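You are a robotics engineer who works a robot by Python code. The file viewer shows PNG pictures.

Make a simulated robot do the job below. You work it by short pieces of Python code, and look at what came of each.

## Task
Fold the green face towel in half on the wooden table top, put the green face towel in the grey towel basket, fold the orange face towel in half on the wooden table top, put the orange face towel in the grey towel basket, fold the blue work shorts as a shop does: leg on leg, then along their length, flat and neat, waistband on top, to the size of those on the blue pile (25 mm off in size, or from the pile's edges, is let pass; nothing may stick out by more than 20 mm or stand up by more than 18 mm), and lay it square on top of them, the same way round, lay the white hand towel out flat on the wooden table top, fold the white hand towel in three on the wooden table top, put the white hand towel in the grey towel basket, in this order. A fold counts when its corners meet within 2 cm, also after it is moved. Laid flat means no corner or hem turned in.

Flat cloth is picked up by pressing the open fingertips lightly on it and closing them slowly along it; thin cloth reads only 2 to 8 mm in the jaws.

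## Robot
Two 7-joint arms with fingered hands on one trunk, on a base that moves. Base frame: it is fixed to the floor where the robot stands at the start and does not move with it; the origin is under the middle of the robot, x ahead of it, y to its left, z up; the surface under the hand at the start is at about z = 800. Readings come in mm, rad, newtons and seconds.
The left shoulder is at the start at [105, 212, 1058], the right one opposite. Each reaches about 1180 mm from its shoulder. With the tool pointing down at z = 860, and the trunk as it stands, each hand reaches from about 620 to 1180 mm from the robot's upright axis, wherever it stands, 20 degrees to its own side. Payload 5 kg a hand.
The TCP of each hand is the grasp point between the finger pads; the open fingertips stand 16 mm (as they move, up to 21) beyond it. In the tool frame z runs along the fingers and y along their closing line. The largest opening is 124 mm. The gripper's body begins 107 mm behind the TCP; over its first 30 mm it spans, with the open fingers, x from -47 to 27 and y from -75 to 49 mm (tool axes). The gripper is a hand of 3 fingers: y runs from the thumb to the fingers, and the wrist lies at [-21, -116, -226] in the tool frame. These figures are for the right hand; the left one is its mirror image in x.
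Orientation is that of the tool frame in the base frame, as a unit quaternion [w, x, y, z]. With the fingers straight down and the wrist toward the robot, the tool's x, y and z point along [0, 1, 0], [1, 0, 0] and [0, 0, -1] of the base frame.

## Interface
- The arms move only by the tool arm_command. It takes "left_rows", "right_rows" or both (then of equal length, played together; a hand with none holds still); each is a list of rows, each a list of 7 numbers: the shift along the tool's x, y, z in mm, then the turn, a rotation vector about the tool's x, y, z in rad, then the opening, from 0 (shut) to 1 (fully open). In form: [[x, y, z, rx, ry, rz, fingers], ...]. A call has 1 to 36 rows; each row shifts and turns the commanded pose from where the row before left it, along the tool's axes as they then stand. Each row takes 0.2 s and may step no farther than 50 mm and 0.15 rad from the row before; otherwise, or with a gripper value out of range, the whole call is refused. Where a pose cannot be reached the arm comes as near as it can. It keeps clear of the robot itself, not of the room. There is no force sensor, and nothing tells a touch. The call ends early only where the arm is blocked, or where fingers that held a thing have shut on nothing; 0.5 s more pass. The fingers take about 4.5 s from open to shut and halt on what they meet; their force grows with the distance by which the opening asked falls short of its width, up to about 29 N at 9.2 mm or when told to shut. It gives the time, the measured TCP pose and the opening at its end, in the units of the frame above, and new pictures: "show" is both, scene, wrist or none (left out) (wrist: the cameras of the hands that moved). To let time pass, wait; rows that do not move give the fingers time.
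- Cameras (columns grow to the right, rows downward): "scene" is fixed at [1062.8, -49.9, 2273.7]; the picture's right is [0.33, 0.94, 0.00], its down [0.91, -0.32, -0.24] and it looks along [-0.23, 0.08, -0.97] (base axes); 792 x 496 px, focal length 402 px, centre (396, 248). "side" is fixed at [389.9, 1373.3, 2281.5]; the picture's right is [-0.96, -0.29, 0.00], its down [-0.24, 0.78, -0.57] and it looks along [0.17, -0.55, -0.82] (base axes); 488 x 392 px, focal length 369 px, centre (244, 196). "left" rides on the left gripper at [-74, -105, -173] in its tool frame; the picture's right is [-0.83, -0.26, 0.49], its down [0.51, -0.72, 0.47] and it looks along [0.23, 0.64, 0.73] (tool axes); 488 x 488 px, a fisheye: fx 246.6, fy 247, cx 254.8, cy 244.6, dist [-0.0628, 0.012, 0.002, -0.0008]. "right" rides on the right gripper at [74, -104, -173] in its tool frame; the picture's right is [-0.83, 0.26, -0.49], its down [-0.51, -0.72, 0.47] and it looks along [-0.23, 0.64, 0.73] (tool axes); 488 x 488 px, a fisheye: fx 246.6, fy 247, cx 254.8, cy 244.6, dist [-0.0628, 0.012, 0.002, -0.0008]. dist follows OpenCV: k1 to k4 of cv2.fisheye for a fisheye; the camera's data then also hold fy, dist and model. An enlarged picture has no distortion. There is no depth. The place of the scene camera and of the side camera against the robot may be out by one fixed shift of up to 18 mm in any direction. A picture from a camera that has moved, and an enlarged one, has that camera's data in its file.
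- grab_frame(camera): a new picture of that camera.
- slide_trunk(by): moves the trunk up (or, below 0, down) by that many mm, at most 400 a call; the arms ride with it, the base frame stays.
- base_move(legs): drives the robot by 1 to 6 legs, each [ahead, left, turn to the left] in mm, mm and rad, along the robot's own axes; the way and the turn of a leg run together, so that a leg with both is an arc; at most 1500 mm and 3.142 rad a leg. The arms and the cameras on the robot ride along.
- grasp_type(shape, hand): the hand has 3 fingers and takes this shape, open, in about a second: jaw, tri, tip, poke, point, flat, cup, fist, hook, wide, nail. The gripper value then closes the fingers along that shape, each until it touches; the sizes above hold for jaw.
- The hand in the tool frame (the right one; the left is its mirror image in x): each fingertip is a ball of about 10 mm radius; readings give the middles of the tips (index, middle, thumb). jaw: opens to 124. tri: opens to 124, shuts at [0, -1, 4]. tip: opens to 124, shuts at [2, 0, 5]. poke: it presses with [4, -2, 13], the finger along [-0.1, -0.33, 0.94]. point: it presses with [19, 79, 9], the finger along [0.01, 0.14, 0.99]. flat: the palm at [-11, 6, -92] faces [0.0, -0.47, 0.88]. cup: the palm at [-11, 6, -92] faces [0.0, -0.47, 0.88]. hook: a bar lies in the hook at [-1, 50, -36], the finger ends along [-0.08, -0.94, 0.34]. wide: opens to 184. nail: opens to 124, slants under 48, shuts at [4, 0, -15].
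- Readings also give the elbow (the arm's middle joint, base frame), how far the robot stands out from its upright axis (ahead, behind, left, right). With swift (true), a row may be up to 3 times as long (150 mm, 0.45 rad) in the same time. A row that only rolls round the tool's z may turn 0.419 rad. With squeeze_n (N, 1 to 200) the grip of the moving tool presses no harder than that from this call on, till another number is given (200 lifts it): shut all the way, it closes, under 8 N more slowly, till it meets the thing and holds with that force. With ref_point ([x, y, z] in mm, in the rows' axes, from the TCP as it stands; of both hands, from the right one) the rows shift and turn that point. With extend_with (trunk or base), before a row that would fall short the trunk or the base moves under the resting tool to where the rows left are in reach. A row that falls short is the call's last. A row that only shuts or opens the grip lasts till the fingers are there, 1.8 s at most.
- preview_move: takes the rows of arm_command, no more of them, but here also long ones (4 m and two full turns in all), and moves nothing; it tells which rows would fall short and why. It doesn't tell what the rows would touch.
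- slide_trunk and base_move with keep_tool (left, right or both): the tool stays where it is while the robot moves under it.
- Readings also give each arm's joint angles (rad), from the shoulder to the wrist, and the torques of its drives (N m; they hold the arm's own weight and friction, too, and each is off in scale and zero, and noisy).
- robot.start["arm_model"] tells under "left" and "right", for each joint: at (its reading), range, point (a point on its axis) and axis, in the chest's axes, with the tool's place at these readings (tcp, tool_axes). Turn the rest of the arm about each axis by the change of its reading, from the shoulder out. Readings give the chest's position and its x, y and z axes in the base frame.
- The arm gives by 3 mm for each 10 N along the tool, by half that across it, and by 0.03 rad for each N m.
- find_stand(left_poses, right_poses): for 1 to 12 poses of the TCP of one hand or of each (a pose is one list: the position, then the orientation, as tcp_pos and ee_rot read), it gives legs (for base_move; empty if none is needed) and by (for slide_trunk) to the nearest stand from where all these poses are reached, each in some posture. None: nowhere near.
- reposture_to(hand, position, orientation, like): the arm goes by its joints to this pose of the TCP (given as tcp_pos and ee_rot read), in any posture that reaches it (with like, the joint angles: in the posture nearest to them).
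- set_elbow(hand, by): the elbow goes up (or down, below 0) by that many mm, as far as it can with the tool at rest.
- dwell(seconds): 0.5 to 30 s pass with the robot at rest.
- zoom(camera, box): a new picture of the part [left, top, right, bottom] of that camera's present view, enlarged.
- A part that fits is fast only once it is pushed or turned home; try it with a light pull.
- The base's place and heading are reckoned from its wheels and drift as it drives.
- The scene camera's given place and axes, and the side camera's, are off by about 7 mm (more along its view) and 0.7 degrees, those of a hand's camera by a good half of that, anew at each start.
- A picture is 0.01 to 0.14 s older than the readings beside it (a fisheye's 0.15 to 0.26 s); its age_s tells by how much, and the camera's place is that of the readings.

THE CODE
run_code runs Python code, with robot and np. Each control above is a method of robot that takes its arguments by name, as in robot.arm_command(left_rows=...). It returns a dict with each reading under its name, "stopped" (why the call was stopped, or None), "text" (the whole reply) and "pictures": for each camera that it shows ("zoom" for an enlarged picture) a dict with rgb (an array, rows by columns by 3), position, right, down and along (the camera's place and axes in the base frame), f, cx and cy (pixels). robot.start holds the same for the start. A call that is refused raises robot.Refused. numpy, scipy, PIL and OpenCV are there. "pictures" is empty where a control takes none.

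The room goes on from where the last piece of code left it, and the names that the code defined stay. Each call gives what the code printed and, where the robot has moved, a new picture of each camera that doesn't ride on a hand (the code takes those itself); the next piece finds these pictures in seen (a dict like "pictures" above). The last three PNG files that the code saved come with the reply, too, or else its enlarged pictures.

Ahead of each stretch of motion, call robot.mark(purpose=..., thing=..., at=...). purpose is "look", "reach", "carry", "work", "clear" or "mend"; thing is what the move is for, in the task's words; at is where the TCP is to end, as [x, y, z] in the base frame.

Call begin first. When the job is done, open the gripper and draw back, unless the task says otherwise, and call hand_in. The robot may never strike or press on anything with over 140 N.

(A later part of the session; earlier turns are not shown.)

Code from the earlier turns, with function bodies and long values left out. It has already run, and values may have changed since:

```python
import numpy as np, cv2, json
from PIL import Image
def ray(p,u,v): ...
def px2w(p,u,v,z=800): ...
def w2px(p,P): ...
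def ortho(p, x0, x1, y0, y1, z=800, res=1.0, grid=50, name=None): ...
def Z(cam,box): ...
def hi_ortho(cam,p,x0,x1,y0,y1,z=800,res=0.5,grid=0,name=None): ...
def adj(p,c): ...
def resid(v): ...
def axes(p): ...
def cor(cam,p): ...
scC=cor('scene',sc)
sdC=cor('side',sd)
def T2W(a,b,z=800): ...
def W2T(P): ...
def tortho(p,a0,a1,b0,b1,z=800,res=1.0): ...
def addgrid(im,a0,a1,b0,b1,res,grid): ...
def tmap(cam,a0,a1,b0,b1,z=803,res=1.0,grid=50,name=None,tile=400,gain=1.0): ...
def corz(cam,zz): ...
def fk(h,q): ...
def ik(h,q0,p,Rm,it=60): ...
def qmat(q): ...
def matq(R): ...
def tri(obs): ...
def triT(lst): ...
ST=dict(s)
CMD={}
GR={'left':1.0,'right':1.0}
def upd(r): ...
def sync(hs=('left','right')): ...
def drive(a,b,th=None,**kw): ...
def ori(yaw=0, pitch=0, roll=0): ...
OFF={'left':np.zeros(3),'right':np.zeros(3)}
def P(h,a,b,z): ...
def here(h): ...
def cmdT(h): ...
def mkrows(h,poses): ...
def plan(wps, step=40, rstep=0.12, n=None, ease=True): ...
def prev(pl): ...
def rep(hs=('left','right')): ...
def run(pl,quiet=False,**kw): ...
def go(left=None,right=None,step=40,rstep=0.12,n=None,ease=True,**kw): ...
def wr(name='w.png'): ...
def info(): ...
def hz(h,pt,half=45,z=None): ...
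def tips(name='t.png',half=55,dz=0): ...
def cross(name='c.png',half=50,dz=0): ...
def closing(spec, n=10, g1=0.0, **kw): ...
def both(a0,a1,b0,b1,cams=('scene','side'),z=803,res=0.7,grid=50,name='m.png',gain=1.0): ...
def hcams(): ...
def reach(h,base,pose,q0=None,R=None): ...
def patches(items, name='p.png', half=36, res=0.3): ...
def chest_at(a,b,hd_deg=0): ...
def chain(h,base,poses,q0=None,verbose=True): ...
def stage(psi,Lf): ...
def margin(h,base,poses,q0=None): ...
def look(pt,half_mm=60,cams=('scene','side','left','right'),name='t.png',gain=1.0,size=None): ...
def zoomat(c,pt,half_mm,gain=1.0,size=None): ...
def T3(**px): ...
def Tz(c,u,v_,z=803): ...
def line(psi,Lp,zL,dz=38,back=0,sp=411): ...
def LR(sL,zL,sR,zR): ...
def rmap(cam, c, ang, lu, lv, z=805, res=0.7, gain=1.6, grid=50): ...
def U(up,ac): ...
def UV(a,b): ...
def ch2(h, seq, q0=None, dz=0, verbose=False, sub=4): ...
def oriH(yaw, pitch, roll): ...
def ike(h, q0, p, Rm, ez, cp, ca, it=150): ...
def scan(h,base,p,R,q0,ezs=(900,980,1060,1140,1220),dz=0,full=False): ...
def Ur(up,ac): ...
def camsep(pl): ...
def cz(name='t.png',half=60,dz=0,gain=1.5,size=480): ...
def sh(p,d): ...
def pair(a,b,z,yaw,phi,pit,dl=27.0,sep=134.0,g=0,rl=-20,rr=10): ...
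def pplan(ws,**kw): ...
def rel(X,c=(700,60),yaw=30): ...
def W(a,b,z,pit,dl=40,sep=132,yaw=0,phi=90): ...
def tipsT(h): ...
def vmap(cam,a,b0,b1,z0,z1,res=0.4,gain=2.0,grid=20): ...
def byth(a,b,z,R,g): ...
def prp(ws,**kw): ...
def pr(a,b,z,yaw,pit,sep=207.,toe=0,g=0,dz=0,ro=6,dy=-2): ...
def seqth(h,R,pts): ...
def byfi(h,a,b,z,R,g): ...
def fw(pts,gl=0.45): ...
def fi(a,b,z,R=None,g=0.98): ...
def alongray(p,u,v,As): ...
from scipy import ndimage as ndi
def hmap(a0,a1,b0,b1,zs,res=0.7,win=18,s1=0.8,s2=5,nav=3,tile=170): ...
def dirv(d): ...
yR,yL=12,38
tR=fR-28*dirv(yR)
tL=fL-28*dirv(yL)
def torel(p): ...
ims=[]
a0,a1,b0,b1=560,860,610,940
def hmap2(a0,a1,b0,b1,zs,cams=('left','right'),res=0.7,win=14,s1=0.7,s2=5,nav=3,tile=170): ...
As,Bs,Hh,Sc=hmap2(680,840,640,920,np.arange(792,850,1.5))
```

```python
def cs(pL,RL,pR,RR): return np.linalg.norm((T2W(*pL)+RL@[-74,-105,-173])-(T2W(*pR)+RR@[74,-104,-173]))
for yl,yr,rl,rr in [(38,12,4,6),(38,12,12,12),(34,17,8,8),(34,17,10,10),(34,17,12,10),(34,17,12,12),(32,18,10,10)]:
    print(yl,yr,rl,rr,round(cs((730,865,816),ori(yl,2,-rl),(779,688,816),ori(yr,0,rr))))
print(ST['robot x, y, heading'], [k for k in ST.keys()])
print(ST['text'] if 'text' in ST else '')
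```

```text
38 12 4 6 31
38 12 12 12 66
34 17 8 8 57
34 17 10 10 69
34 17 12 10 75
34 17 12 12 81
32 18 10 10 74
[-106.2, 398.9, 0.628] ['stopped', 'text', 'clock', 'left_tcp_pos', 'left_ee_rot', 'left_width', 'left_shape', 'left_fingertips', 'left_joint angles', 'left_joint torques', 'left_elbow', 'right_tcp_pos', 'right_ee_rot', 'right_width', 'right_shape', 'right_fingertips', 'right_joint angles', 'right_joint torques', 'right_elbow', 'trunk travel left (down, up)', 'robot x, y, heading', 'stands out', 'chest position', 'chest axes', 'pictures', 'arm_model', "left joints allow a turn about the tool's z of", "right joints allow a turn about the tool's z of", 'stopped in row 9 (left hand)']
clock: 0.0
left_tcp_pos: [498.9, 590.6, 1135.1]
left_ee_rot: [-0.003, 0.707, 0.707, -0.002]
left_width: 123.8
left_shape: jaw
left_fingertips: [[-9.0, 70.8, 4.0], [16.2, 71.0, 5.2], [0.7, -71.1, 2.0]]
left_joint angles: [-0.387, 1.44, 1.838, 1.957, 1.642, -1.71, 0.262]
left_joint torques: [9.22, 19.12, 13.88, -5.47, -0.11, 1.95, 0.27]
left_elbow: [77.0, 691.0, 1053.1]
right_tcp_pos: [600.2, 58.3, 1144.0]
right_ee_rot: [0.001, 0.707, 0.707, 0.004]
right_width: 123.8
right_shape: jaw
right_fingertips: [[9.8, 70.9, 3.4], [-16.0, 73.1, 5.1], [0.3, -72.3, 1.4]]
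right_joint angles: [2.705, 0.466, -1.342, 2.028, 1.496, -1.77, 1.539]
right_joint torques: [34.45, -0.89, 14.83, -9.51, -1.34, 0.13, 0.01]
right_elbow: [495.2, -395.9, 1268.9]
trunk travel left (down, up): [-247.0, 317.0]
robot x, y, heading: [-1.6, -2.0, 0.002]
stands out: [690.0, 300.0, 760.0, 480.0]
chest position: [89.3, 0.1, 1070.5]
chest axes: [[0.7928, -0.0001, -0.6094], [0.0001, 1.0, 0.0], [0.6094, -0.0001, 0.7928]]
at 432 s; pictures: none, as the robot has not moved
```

```python
RLw=ori(33,3,-12); RRw=ori(18,-1,12)
wl=byfi('left',750.7,879.5,815,RLw,0.29); wr_=byfi('right',806.5,693.5,815,RRw,0.26)
print(np.round(wl[:3],1),np.round(wr_[:3],1))
gl=(wl[0],wl[1]); gr=(wr_[0],wr_[1])
pl=plan({'left':[(*gl,870,RLw,0.29),(*gl,824,RLw,0.29)],'right':[(*gr,870,RRw,0.26),(*gr,826,RRw,0.26)]},step=22)
print(camsep(pl)); prev(pl)
```

```text
[728.3 862.1 819.1] [781.  687.7 821.1]
[69, 69, 73, 82, 89, 89, 90, 90]
8 rows: every row is in reach
left fingertips at the last pose, as now bent (base frame): [[462.0, 1037.0, 821.0], [444.0, 1052.0, 817.0], [418.0, 998.0, 818.0]]
right fingertips at the last pose, as now bent (base frame): [[560.0, 888.0, 827.0], [573.0, 870.0, 822.0], [519.0, 849.0, 827.0]]
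at 432 s; pictures: scene, side
```

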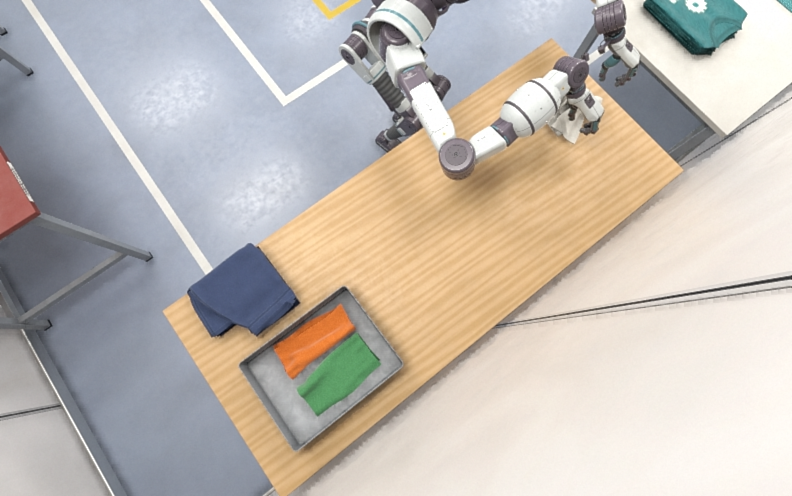

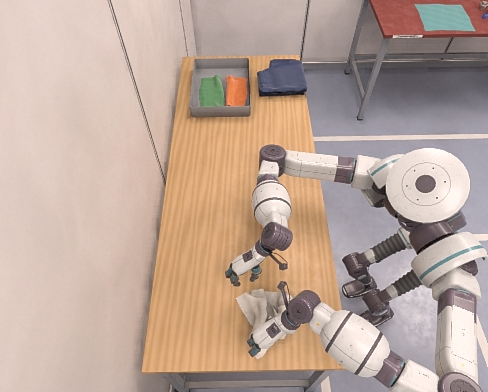

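```python
robot.mark(purpose='reach',thing='white hand towel',at=T2W(*gr,818).tolist())
pl=plan({'left':[(*gl,870,RLw,0.29),(*gl,817,RLw,0.29)],'right':[(*gr,870,RRw,0.26),(*gr,818.5,RRw,0.26)]},step=22)
run(pl,squeeze_n=14); info(); print(tipsT('left'),tipsT('right')); cz(half=70,dz=10,gain=0.9); wr();
```

```text
t 433.8
left at [727.87 862.53 817.9 ] cmd [728.32 862.12 817.  ] w 34.7 q [-0.71  2.21  1.25  2.    0.91 -1.08  1.61]
right at [780.64 688.62 820.7 ] cmd [781.02 687.73 818.5 ] w 33.3 q [ 1.99  0.63 -1.31  1.89  0.89 -1.35  1.31]
left dz 0.9 at [727.87 862.53 817.9 ] w 34.7 tips [[-9.5, 28.2, 5.7], [15.0, 28.1, 5.0], [-0.7, -29.2, 3.2]] tau [33.9, 2.57, 17.2, -3.24, -0.76, 0.57]
right dz 2.2 at [780.64 688.62 820.7 ] w 33.3 tips [[8.7, 24.0, 5.2], [-15.6, 25.5, 3.8], [-0.2, -27.2, 2.9]] tau [38.18, 0.08, 15.86, 2.39, -0.92, 0.32]
[[757.4 869.2 815.9]
 [744.4 889.5 811.5]
 [704.3 845.6 813.3]] [[800.5 705.1 817.1]
 [809.3 682.6 813.4]
 [754.6 680.6 818.2]]
at 434 s; pictures: scene, side, t.png, w.png
```

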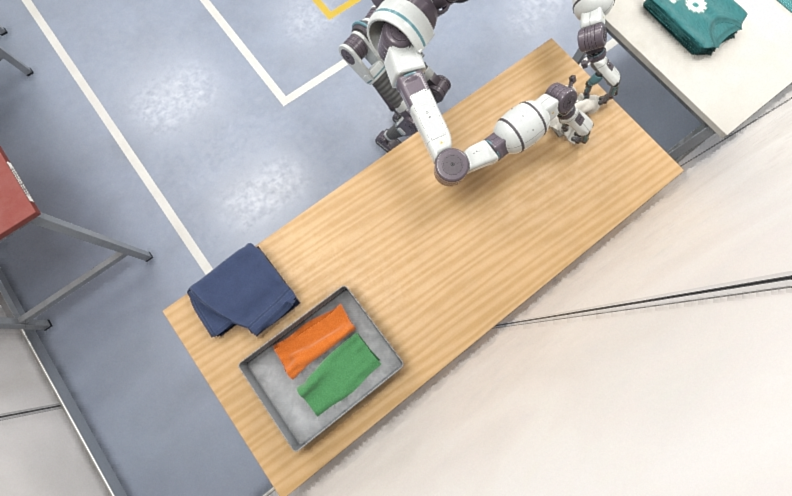

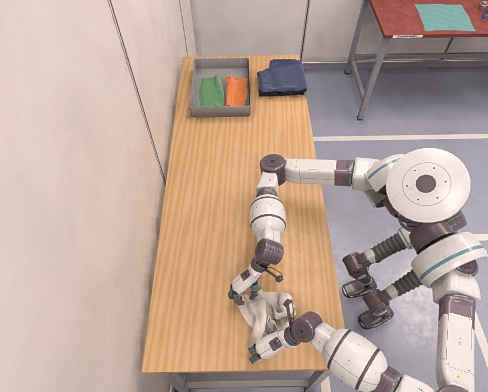

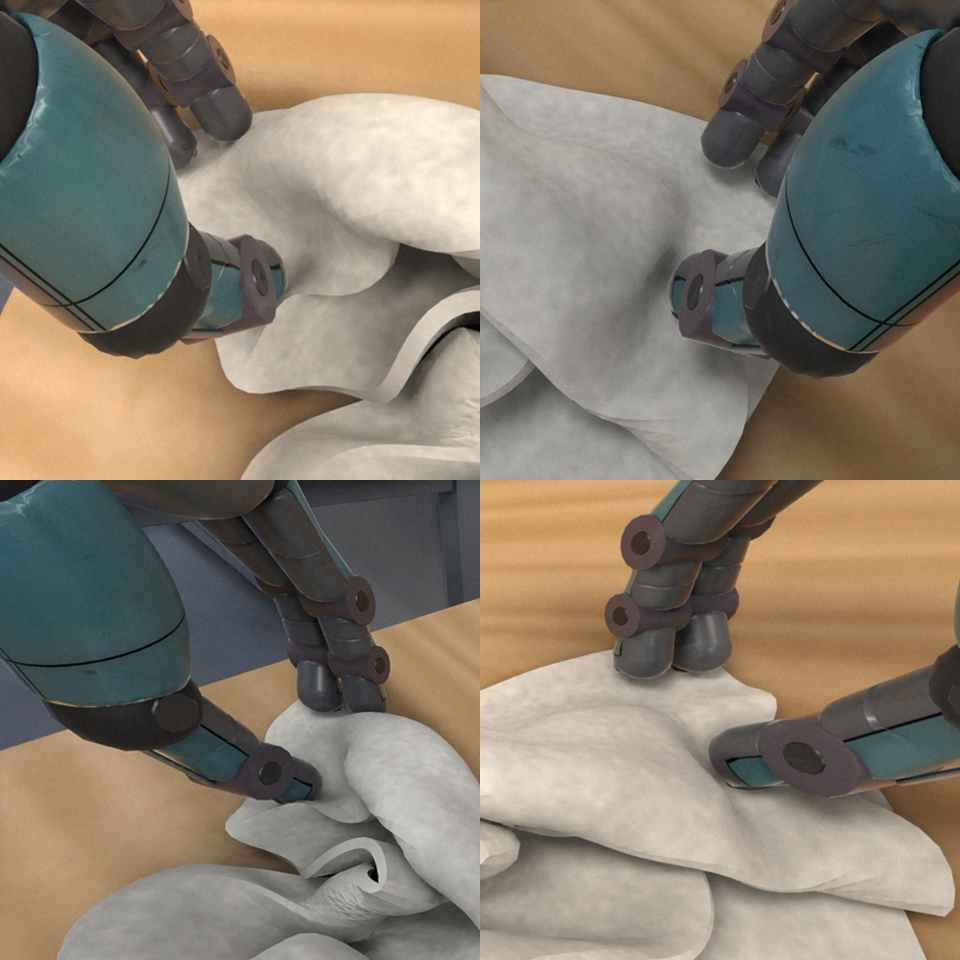

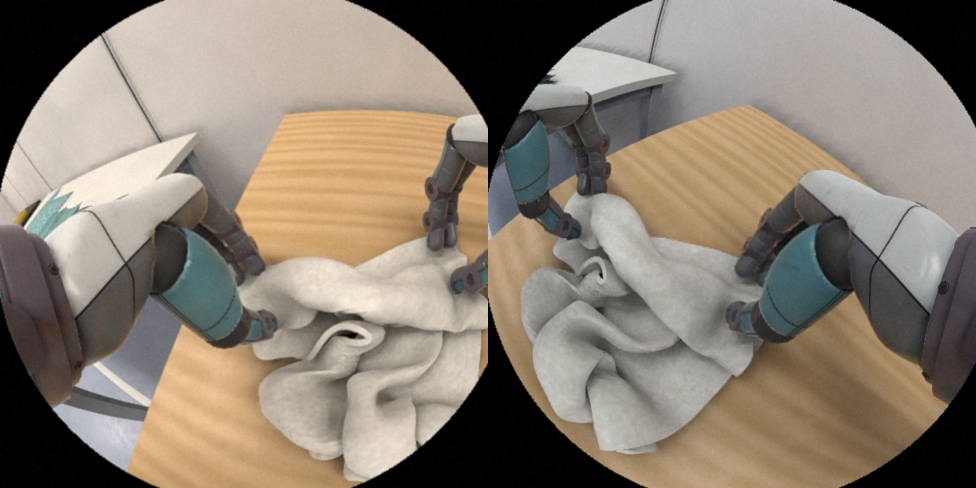

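```python
im=Image.open('m.png'); W,H=im.size
c1=im.crop((40,150,420,450)).resize((950,750),Image.LANCZOS); c2=im.crop((40+W//2,150,420+W//2,450)).resize((950,750),Image.LANCZOS)
Image.fromarray(np.hstack([np.array(c1),np.array(c2)])).save('h.png')
look((708,850,806),55,cams=('left','right'),name='t.png',gain=0.8,size=800)
look((715,865,806),70,cams=('scene','side'),name='t2.png',gain=0.8,size=600)
```

```text
at 434 s; pictures: h.png, t.png, t2.png
```

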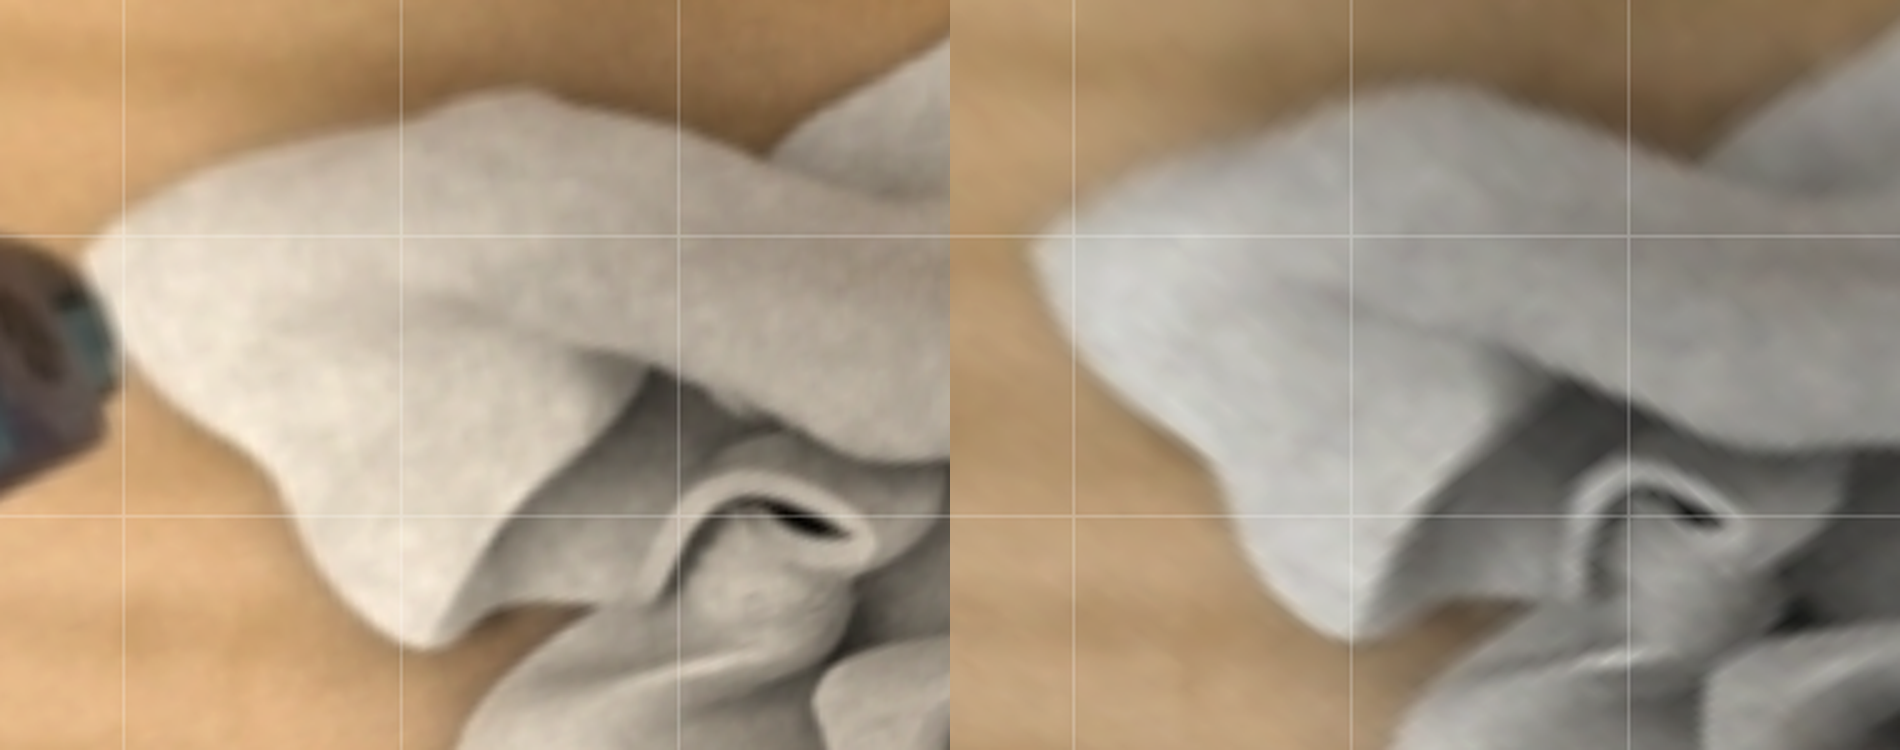

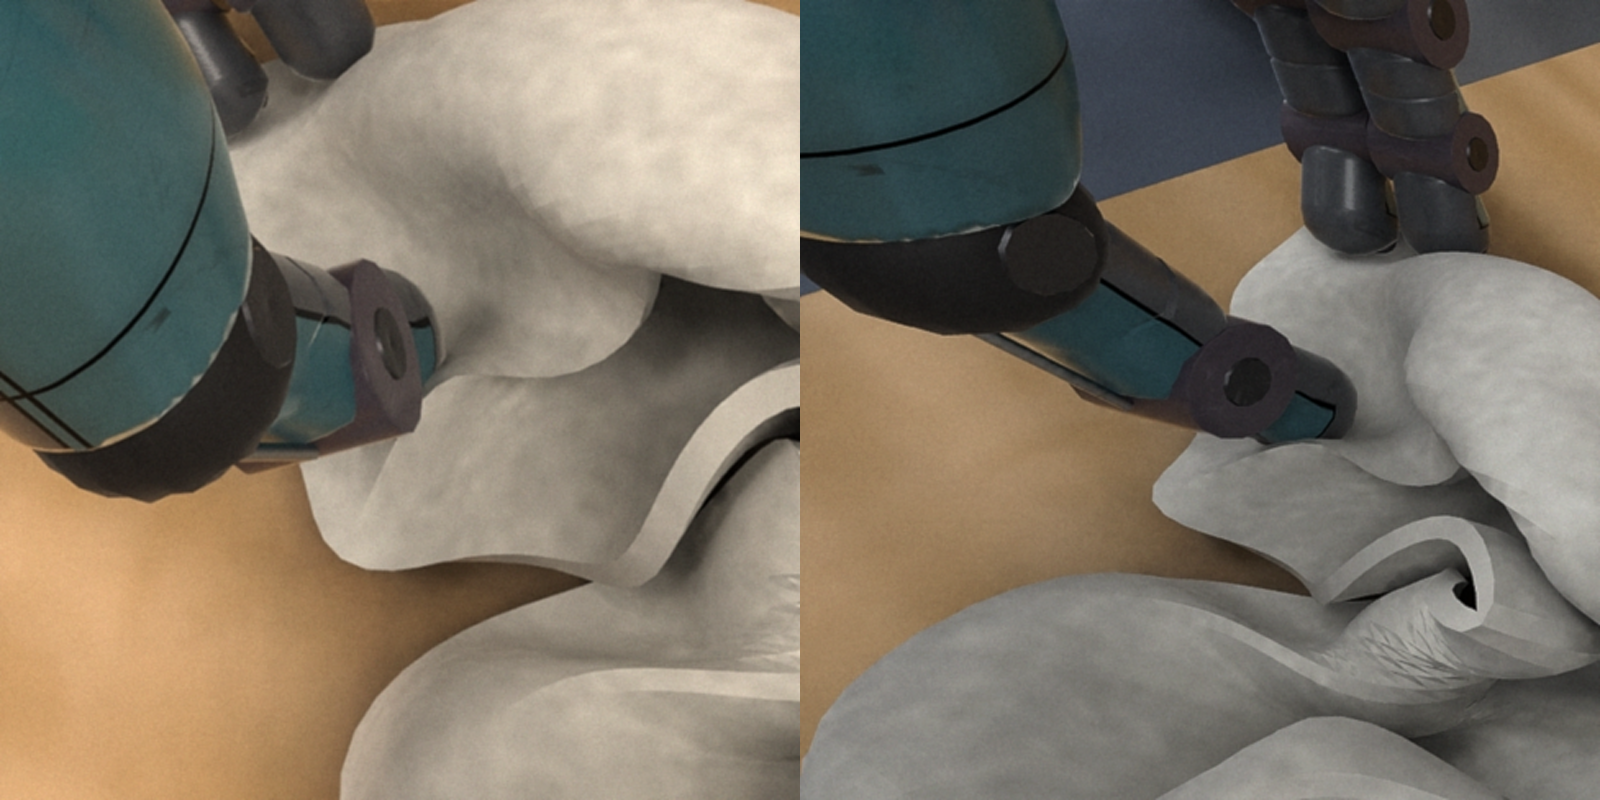

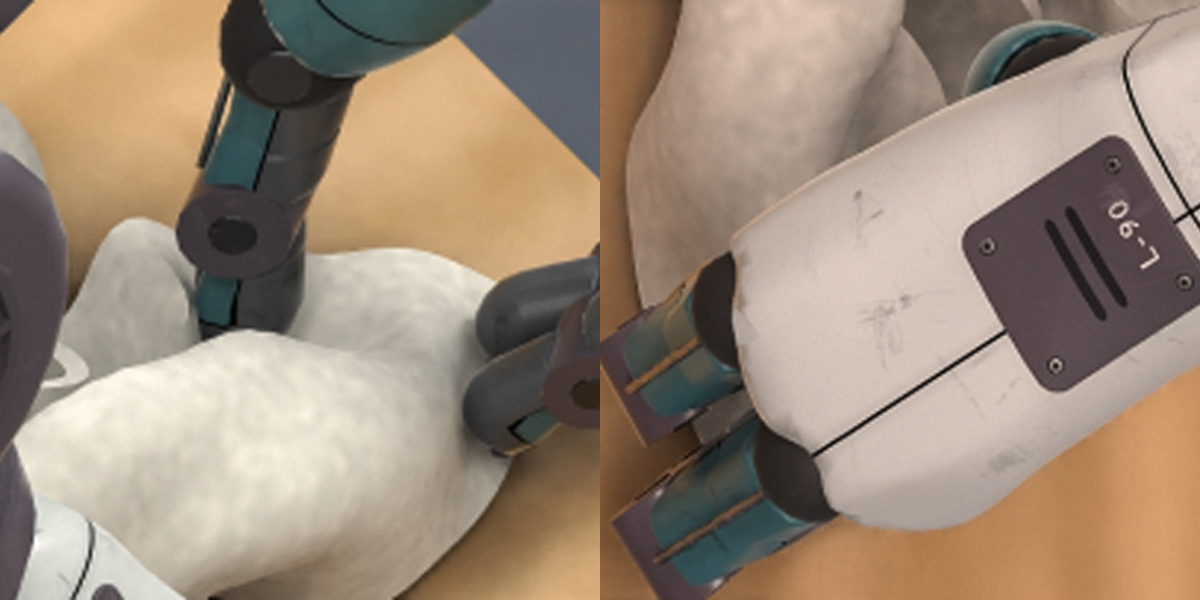

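```python
eL=np.array(gl)-14*np.array([np.cos(np.radians(33)),np.sin(np.radians(33))]); eR=np.array(gr)-14*np.array([np.cos(np.radians(18)),np.sin(np.radians(18))])
pl={}
for h,g_,e,z0,z1 in(('left',gl,eL,814,812.5),('right',gr,eR,817.5,816)):
    R=CMD[h][1]; g0=GR[h]; n=10
    p0=P(h,*g_,z0); p1=P(h,*e,z1)
    pl[h]=[(p0,R,g0)]+[(p0+(p1-p0)*(i+1)/n,R,g0*(1-(i+1)/n)) for i in range(n)]+[(p1,R,0)]*2
run(pl,squeeze_n=14); info(); cz(half=70,dz=5,gain=0.9)
```

```text
t 436.9
left at [717.04 855.02 814.5 ] cmd [716.58 854.5  812.5 ] w 15.7 q [-0.71  2.2   1.24  2.03  0.89 -1.09  1.64]
right at [768.09 684.68 818.9 ] cmd [767.7 683.4 816. ] w 10.9 q [ 1.98  0.64 -1.31  1.92  0.87 -1.36  1.33]
left dz 2.0 at [717.04 855.02 814.5 ] w 15.7 tips [[-8.9, 12.8, 2.6], [15.2, 12.5, 2.0], [-2.0, -8.7, 1.6]] tau [32.08, 4.24, 15.99, -3.11, -0.32, 0.65]
right dz 2.9 at [768.09 684.68 818.9 ] w 10.9 tips [[8.2, 12.1, 4.4], [-14.9, 13.1, 2.8], [1.1, -8.4, 0.8]] tau [36.3, 0.37, 14.71, 2.26, -0.29, 0.17]
at 437 s; pictures: scene, side, t.png
```

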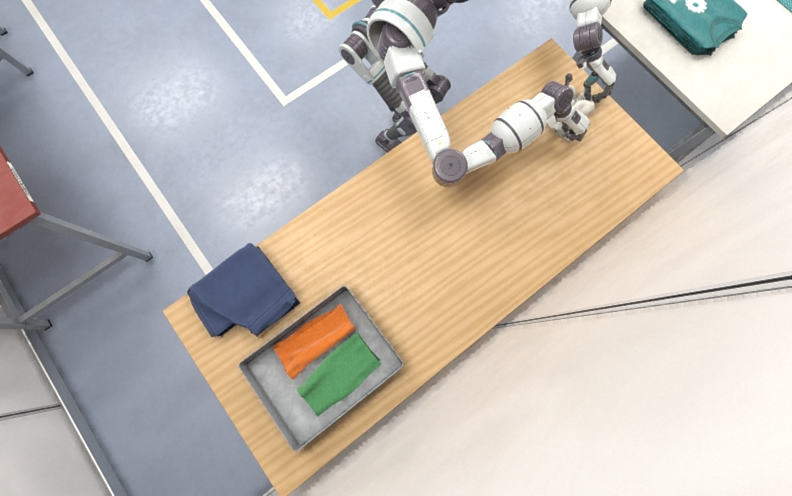

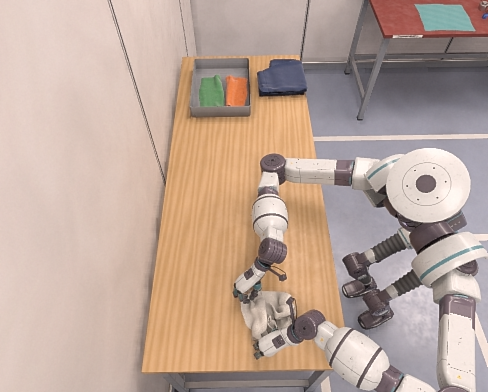

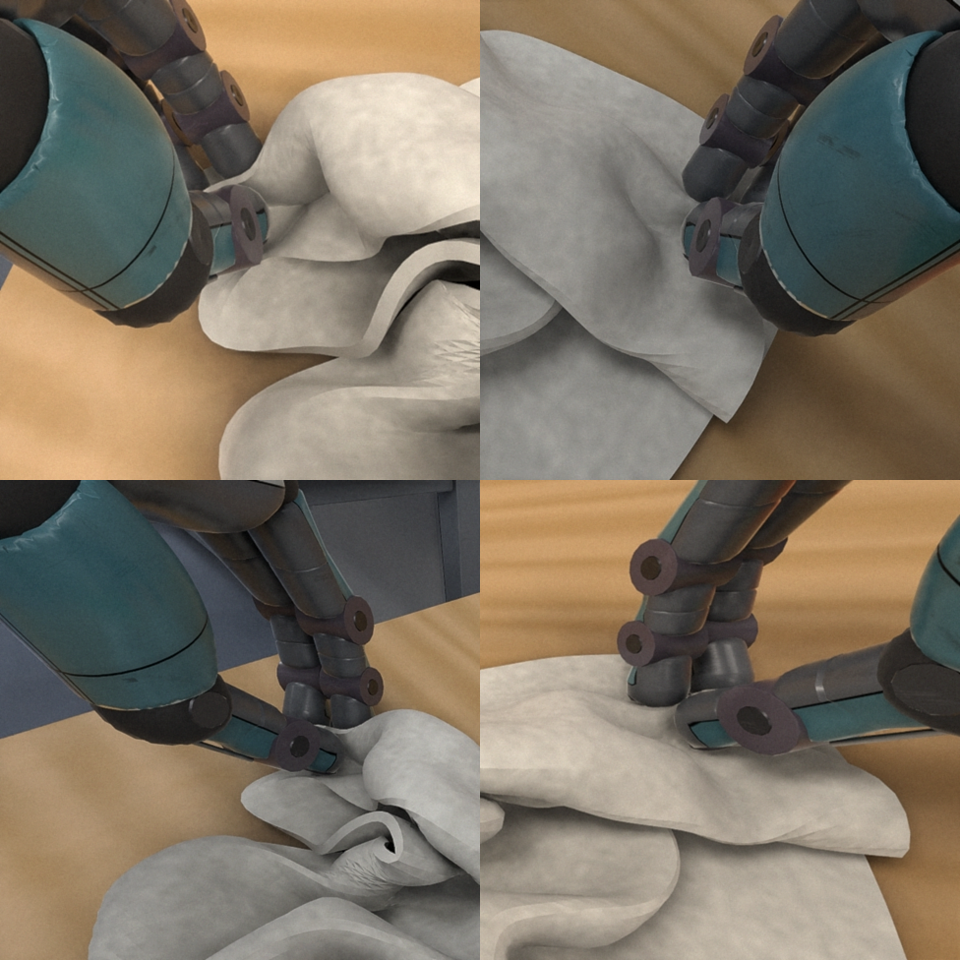

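```python
look((770,685,812),40,cams=('left','right','scene','side'),name='t.png',gain=0.8,size=600)
```

```text
at 437 s; pictures: t.png
```

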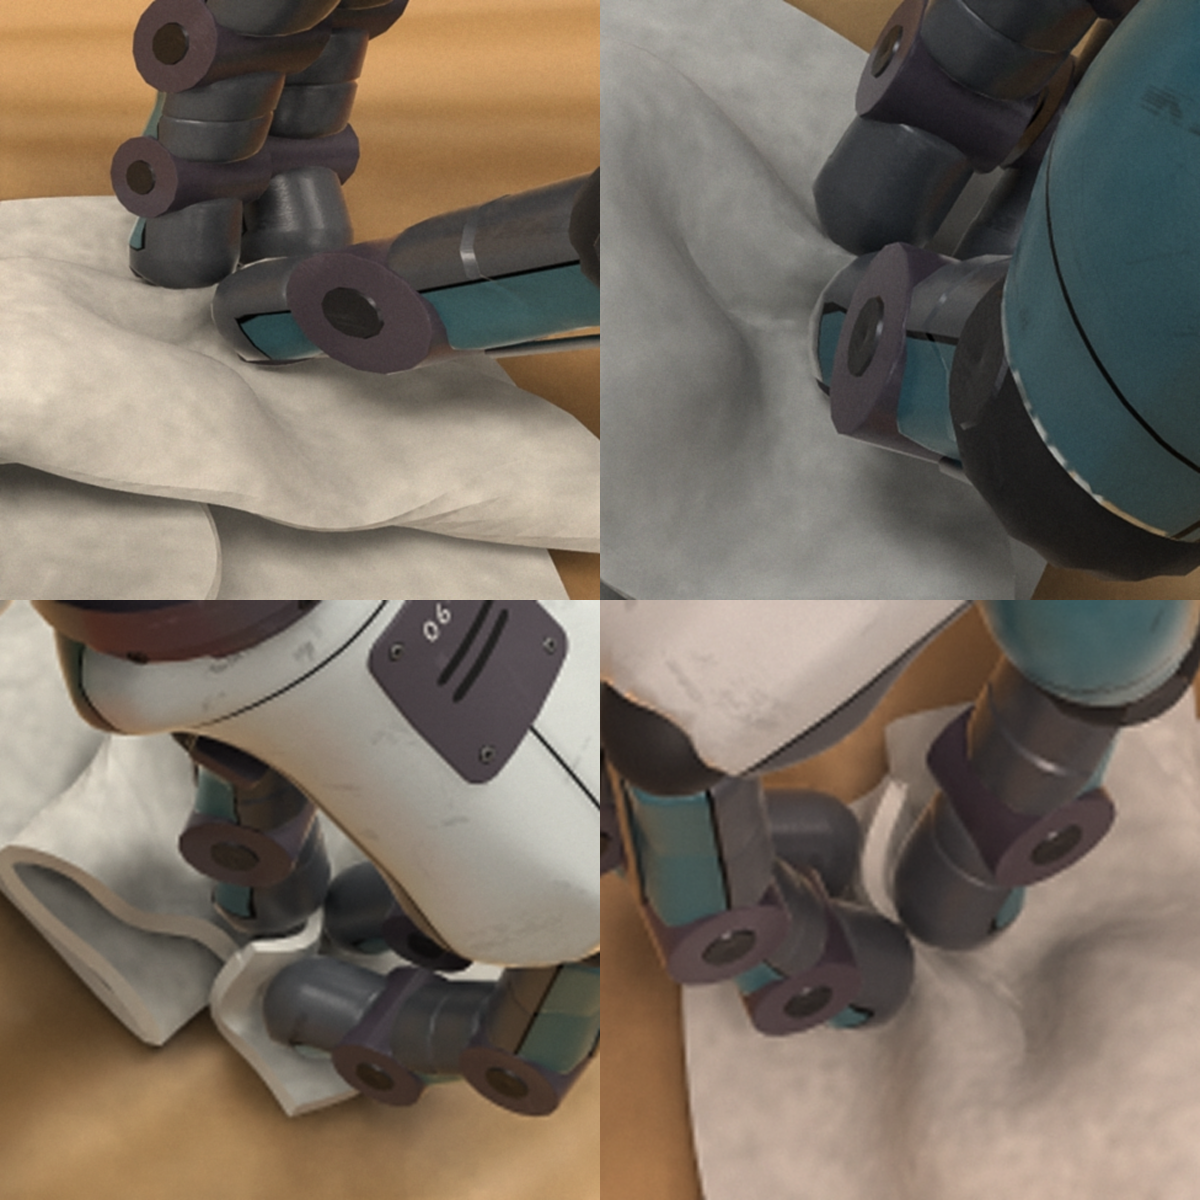

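```python
robot.mark(purpose='work',thing='white hand towel',at=T2W(*eR,880).tolist())
pl=plan({'left':[(*eL,822,RLw,0),(eL[0],eL[1]+2,880,RLw,0)],'right':[(*eR,826,RRw,0),(eR[0]+1,eR[1]-5,882,RRw,0)]},step=10)
run(pl); info(); cz(half=70,dz=15,gain=0.9); wr();
```

```text
t 439.2
left at [716.59 856.94 879.9 ] cmd [716.58 856.5  880.  ] w 7.8 q [-0.63  2.19  1.28  2.03  1.01 -1.14  1.56]
right at [768.82 679.31 881.4 ] cmd [768.7 678.4 882. ] w 9.7 q [ 2.05  0.64 -1.26  1.93  0.97 -1.43  1.31]
left dz -0.1 at [716.59 856.94 879.9 ] w 7.8 tips [[-8.4, 12.3, 3.9], [15.4, 9.5, 3.7], [-0.7, -8.8, 1.9]] tau [34.24, 4.92, 18.36, -4.59, -1.03, 0.88]
right dz -0.6 at [768.82 679.31 881.4 ] w 9.7 tips [[9.0, 10.9, 4.0], [-16.0, 11.0, 3.1], [1.1, -8.4, 0.8]] tau [39.3, 0.11, 17.75, 2.21, -1.08, 0.82]
at 439 s; pictures: scene, side, t.png, w.png
```

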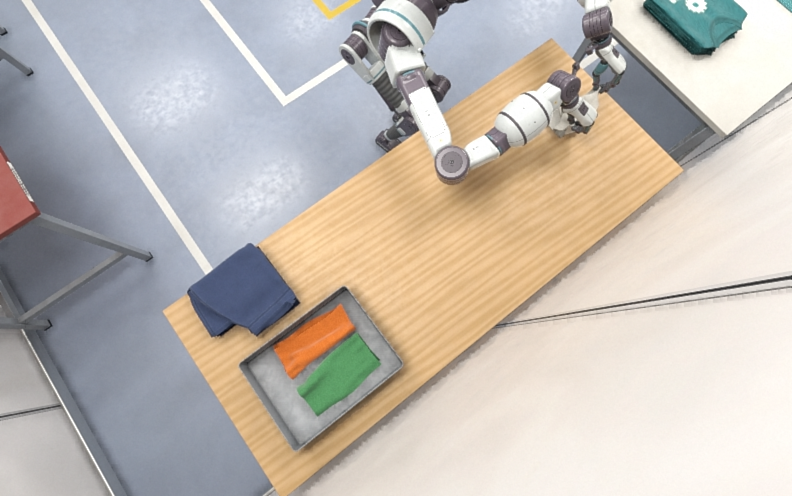

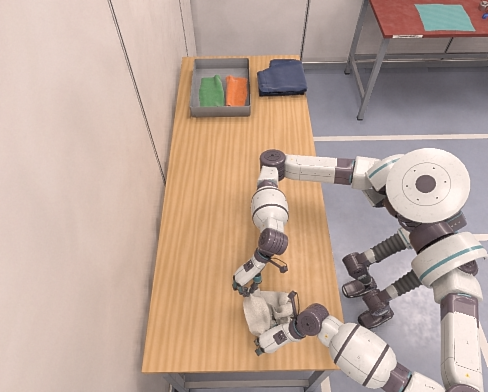

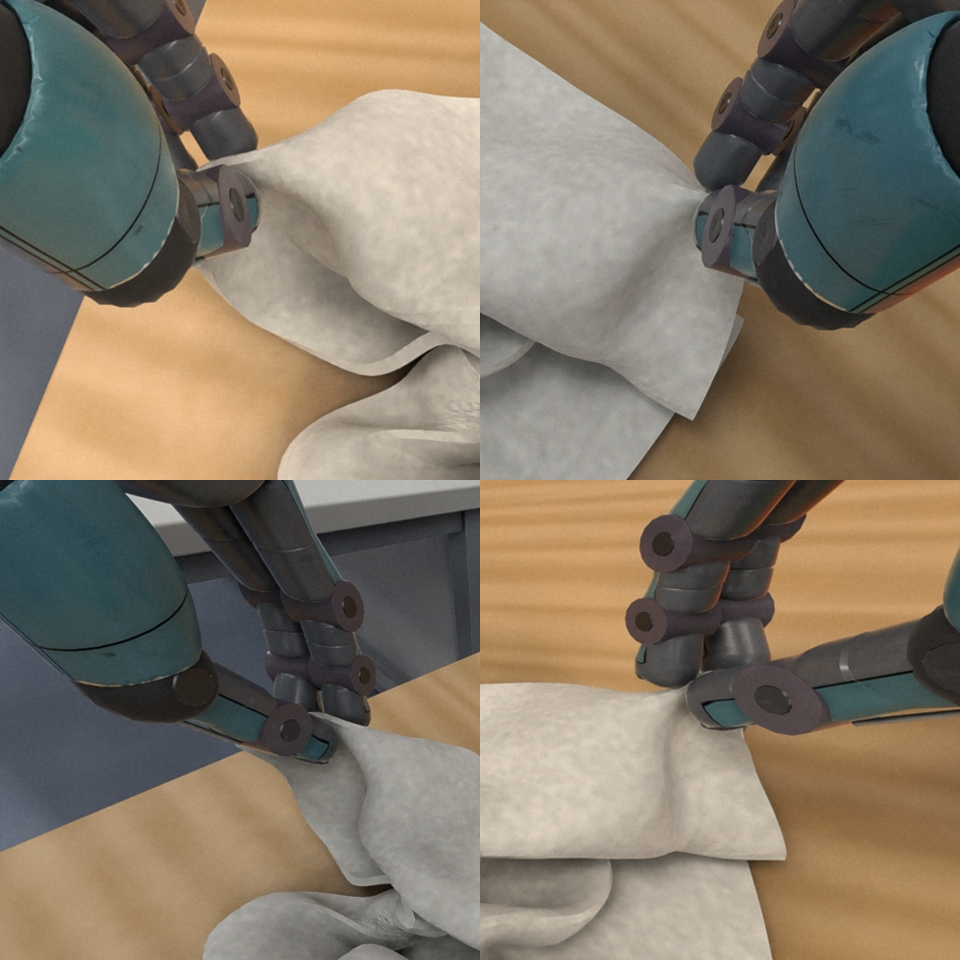

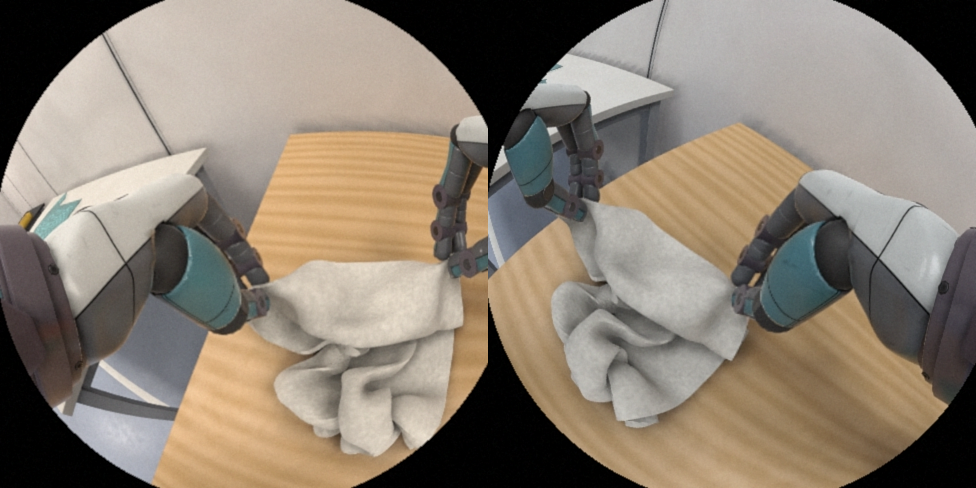

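```python
W=[dict(a=728,b=762,z=990,yaw=18,pit=7,sep=205,ro=11,dy=0,toe=-2),dict(a=700,b=745,z=1150,yaw=18,pit=16,sep=222,ro=8,dy=-4),dict(a=680,b=730,z=1330,yaw=18,pit=26,sep=232,ro=6,dy=-5)]
pl=prp(W,step=26); print(camsep(pl)); r=robot.preview_move(**{h+'_rows':mkrows(h,pl[h][:36]) for h in pl}); print(r['text'])
for h,i in(('left',0),('right',1)):
    print(h,ch2(h,[((17.6,412.4,18.6),pr(**w)[i][:3],pr(**w)[i][3]) for w in W],verbose=False)[0])
```

```text
[96, 103, 109, 116, 122, 127, 128, 129, 130, 130, 131, 131, 132, 132, 132, 132, 131, 131, 131, 130, 130, 129]
every row is in reach
left fingertips at the last pose, as now bent (base frame): [[377.0, 975.0, 1332.0], [365.0, 994.0, 1329.0], [357.0, 971.0, 1324.0]]
right fingertips at the last pose, as now bent (base frame): [[505.0, 794.0, 1336.0], [519.0, 773.0, 1335.0], [494.0, 777.0, 1330.0]]
left 0.4025756843000847
right 0.2592322540409471
at 439 s; pictures: scene, side
```

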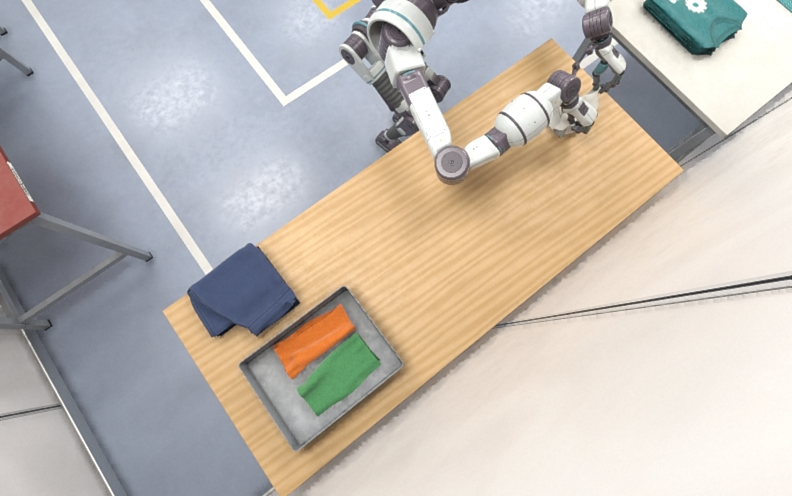

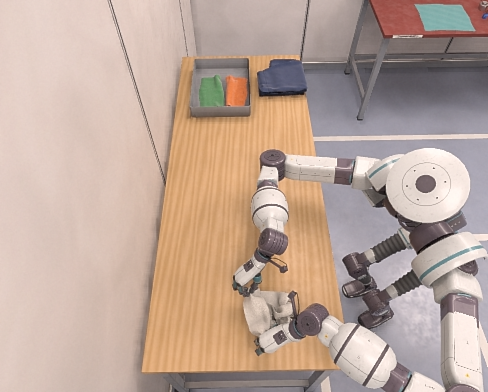

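```python
robot.mark(purpose='work',thing='white hand towel',at=T2W(700,640,1150).tolist())
W[1]['sep']=218
run(prp(W[:2],step=24)); info(); cz(half=90,dz=30,gain=0.9); wr();
```

```text
t 442.6
left at [ 666.4   848.52 1150.1 ] cmd [ 666.32  848.67 1150.  ] w 3.5 q [-0.31  2.1   1.47  2.04  1.35 -1.16  1.05]
right at [ 733.28  642.02 1149.3 ] cmd [ 733.68  641.33 1150.  ] w 9.7 q [ 2.4   0.63 -1.13  2.01  1.02 -1.7   1.32]
left dz 0.1 at [ 666.4   848.52 1150.1 ] w 3.5 tips [[-9.2, 12.6, 5.1], [15.0, 8.2, 2.6], [-1.7, -7.3, 2.6]] tau [27.63, 11.21, 16.24, -11.4, -1.16, 1.61]
right dz -0.7 at [ 733.28  642.02 1149.3 ] w 9.7 tips [[9.0, 10.9, 4.0], [-16.0, 11.0, 3.1], [1.1, -8.4, 0.8]] tau [36.77, -1.73, 16.1, -4.9, -1.84, 0.54]
at 443 s; pictures: scene, side, t.png, w.png
```

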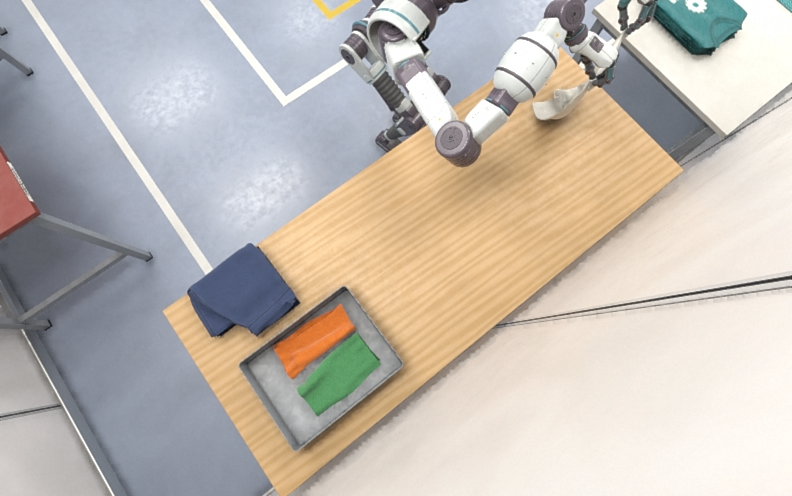

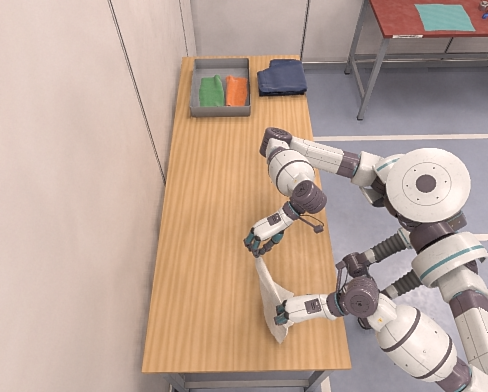

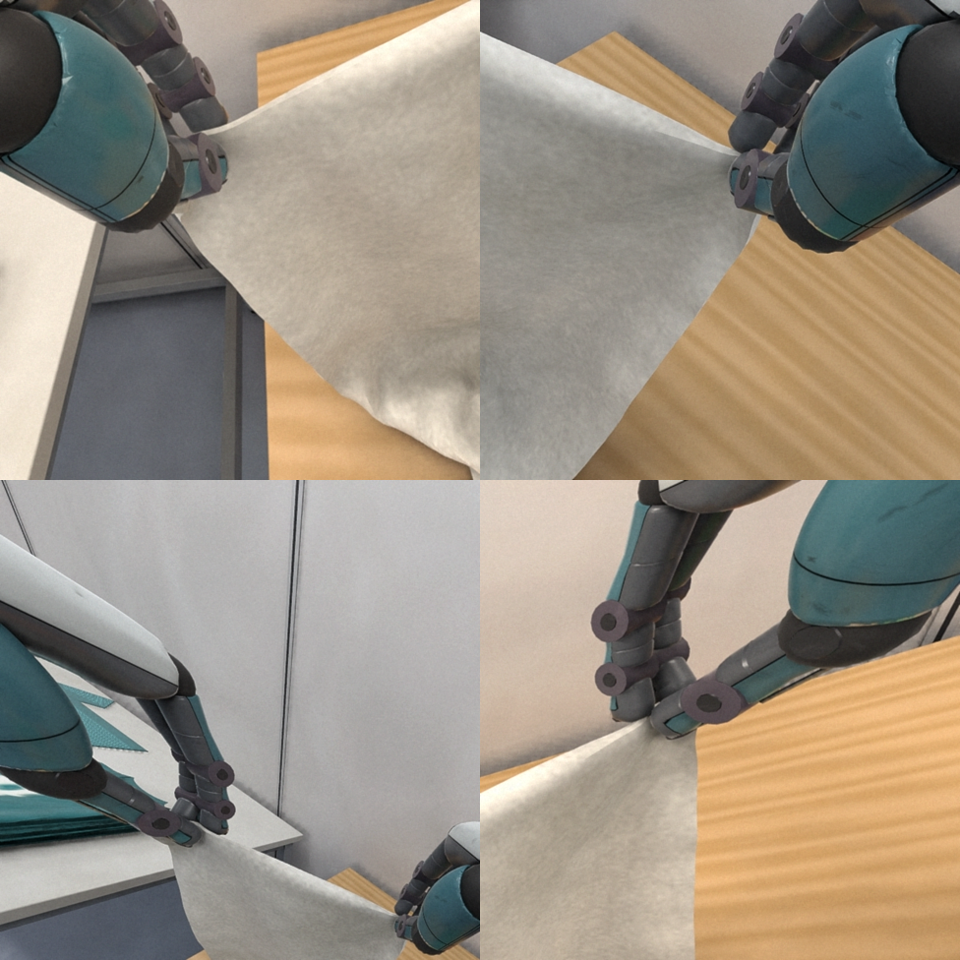

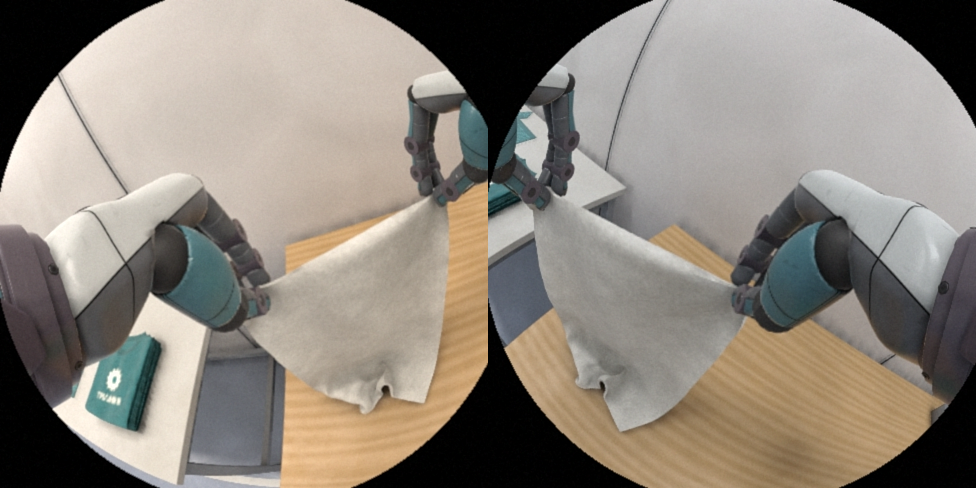

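```python
ims=[]
for h in('left','right'):
    p=here(h)-[0,0,15]
    ims.append(np.hstack([zoomat(c,tuple(p),50,0.9,420) for c in('scene','side','left','right')]))
Image.fromarray(np.vstack(ims)).save('t.png')
look((670,745,900),190,gain=0.8,size=600,name='t2.png')
```

```text
at 444 s; pictures: t.png, t2.png
```

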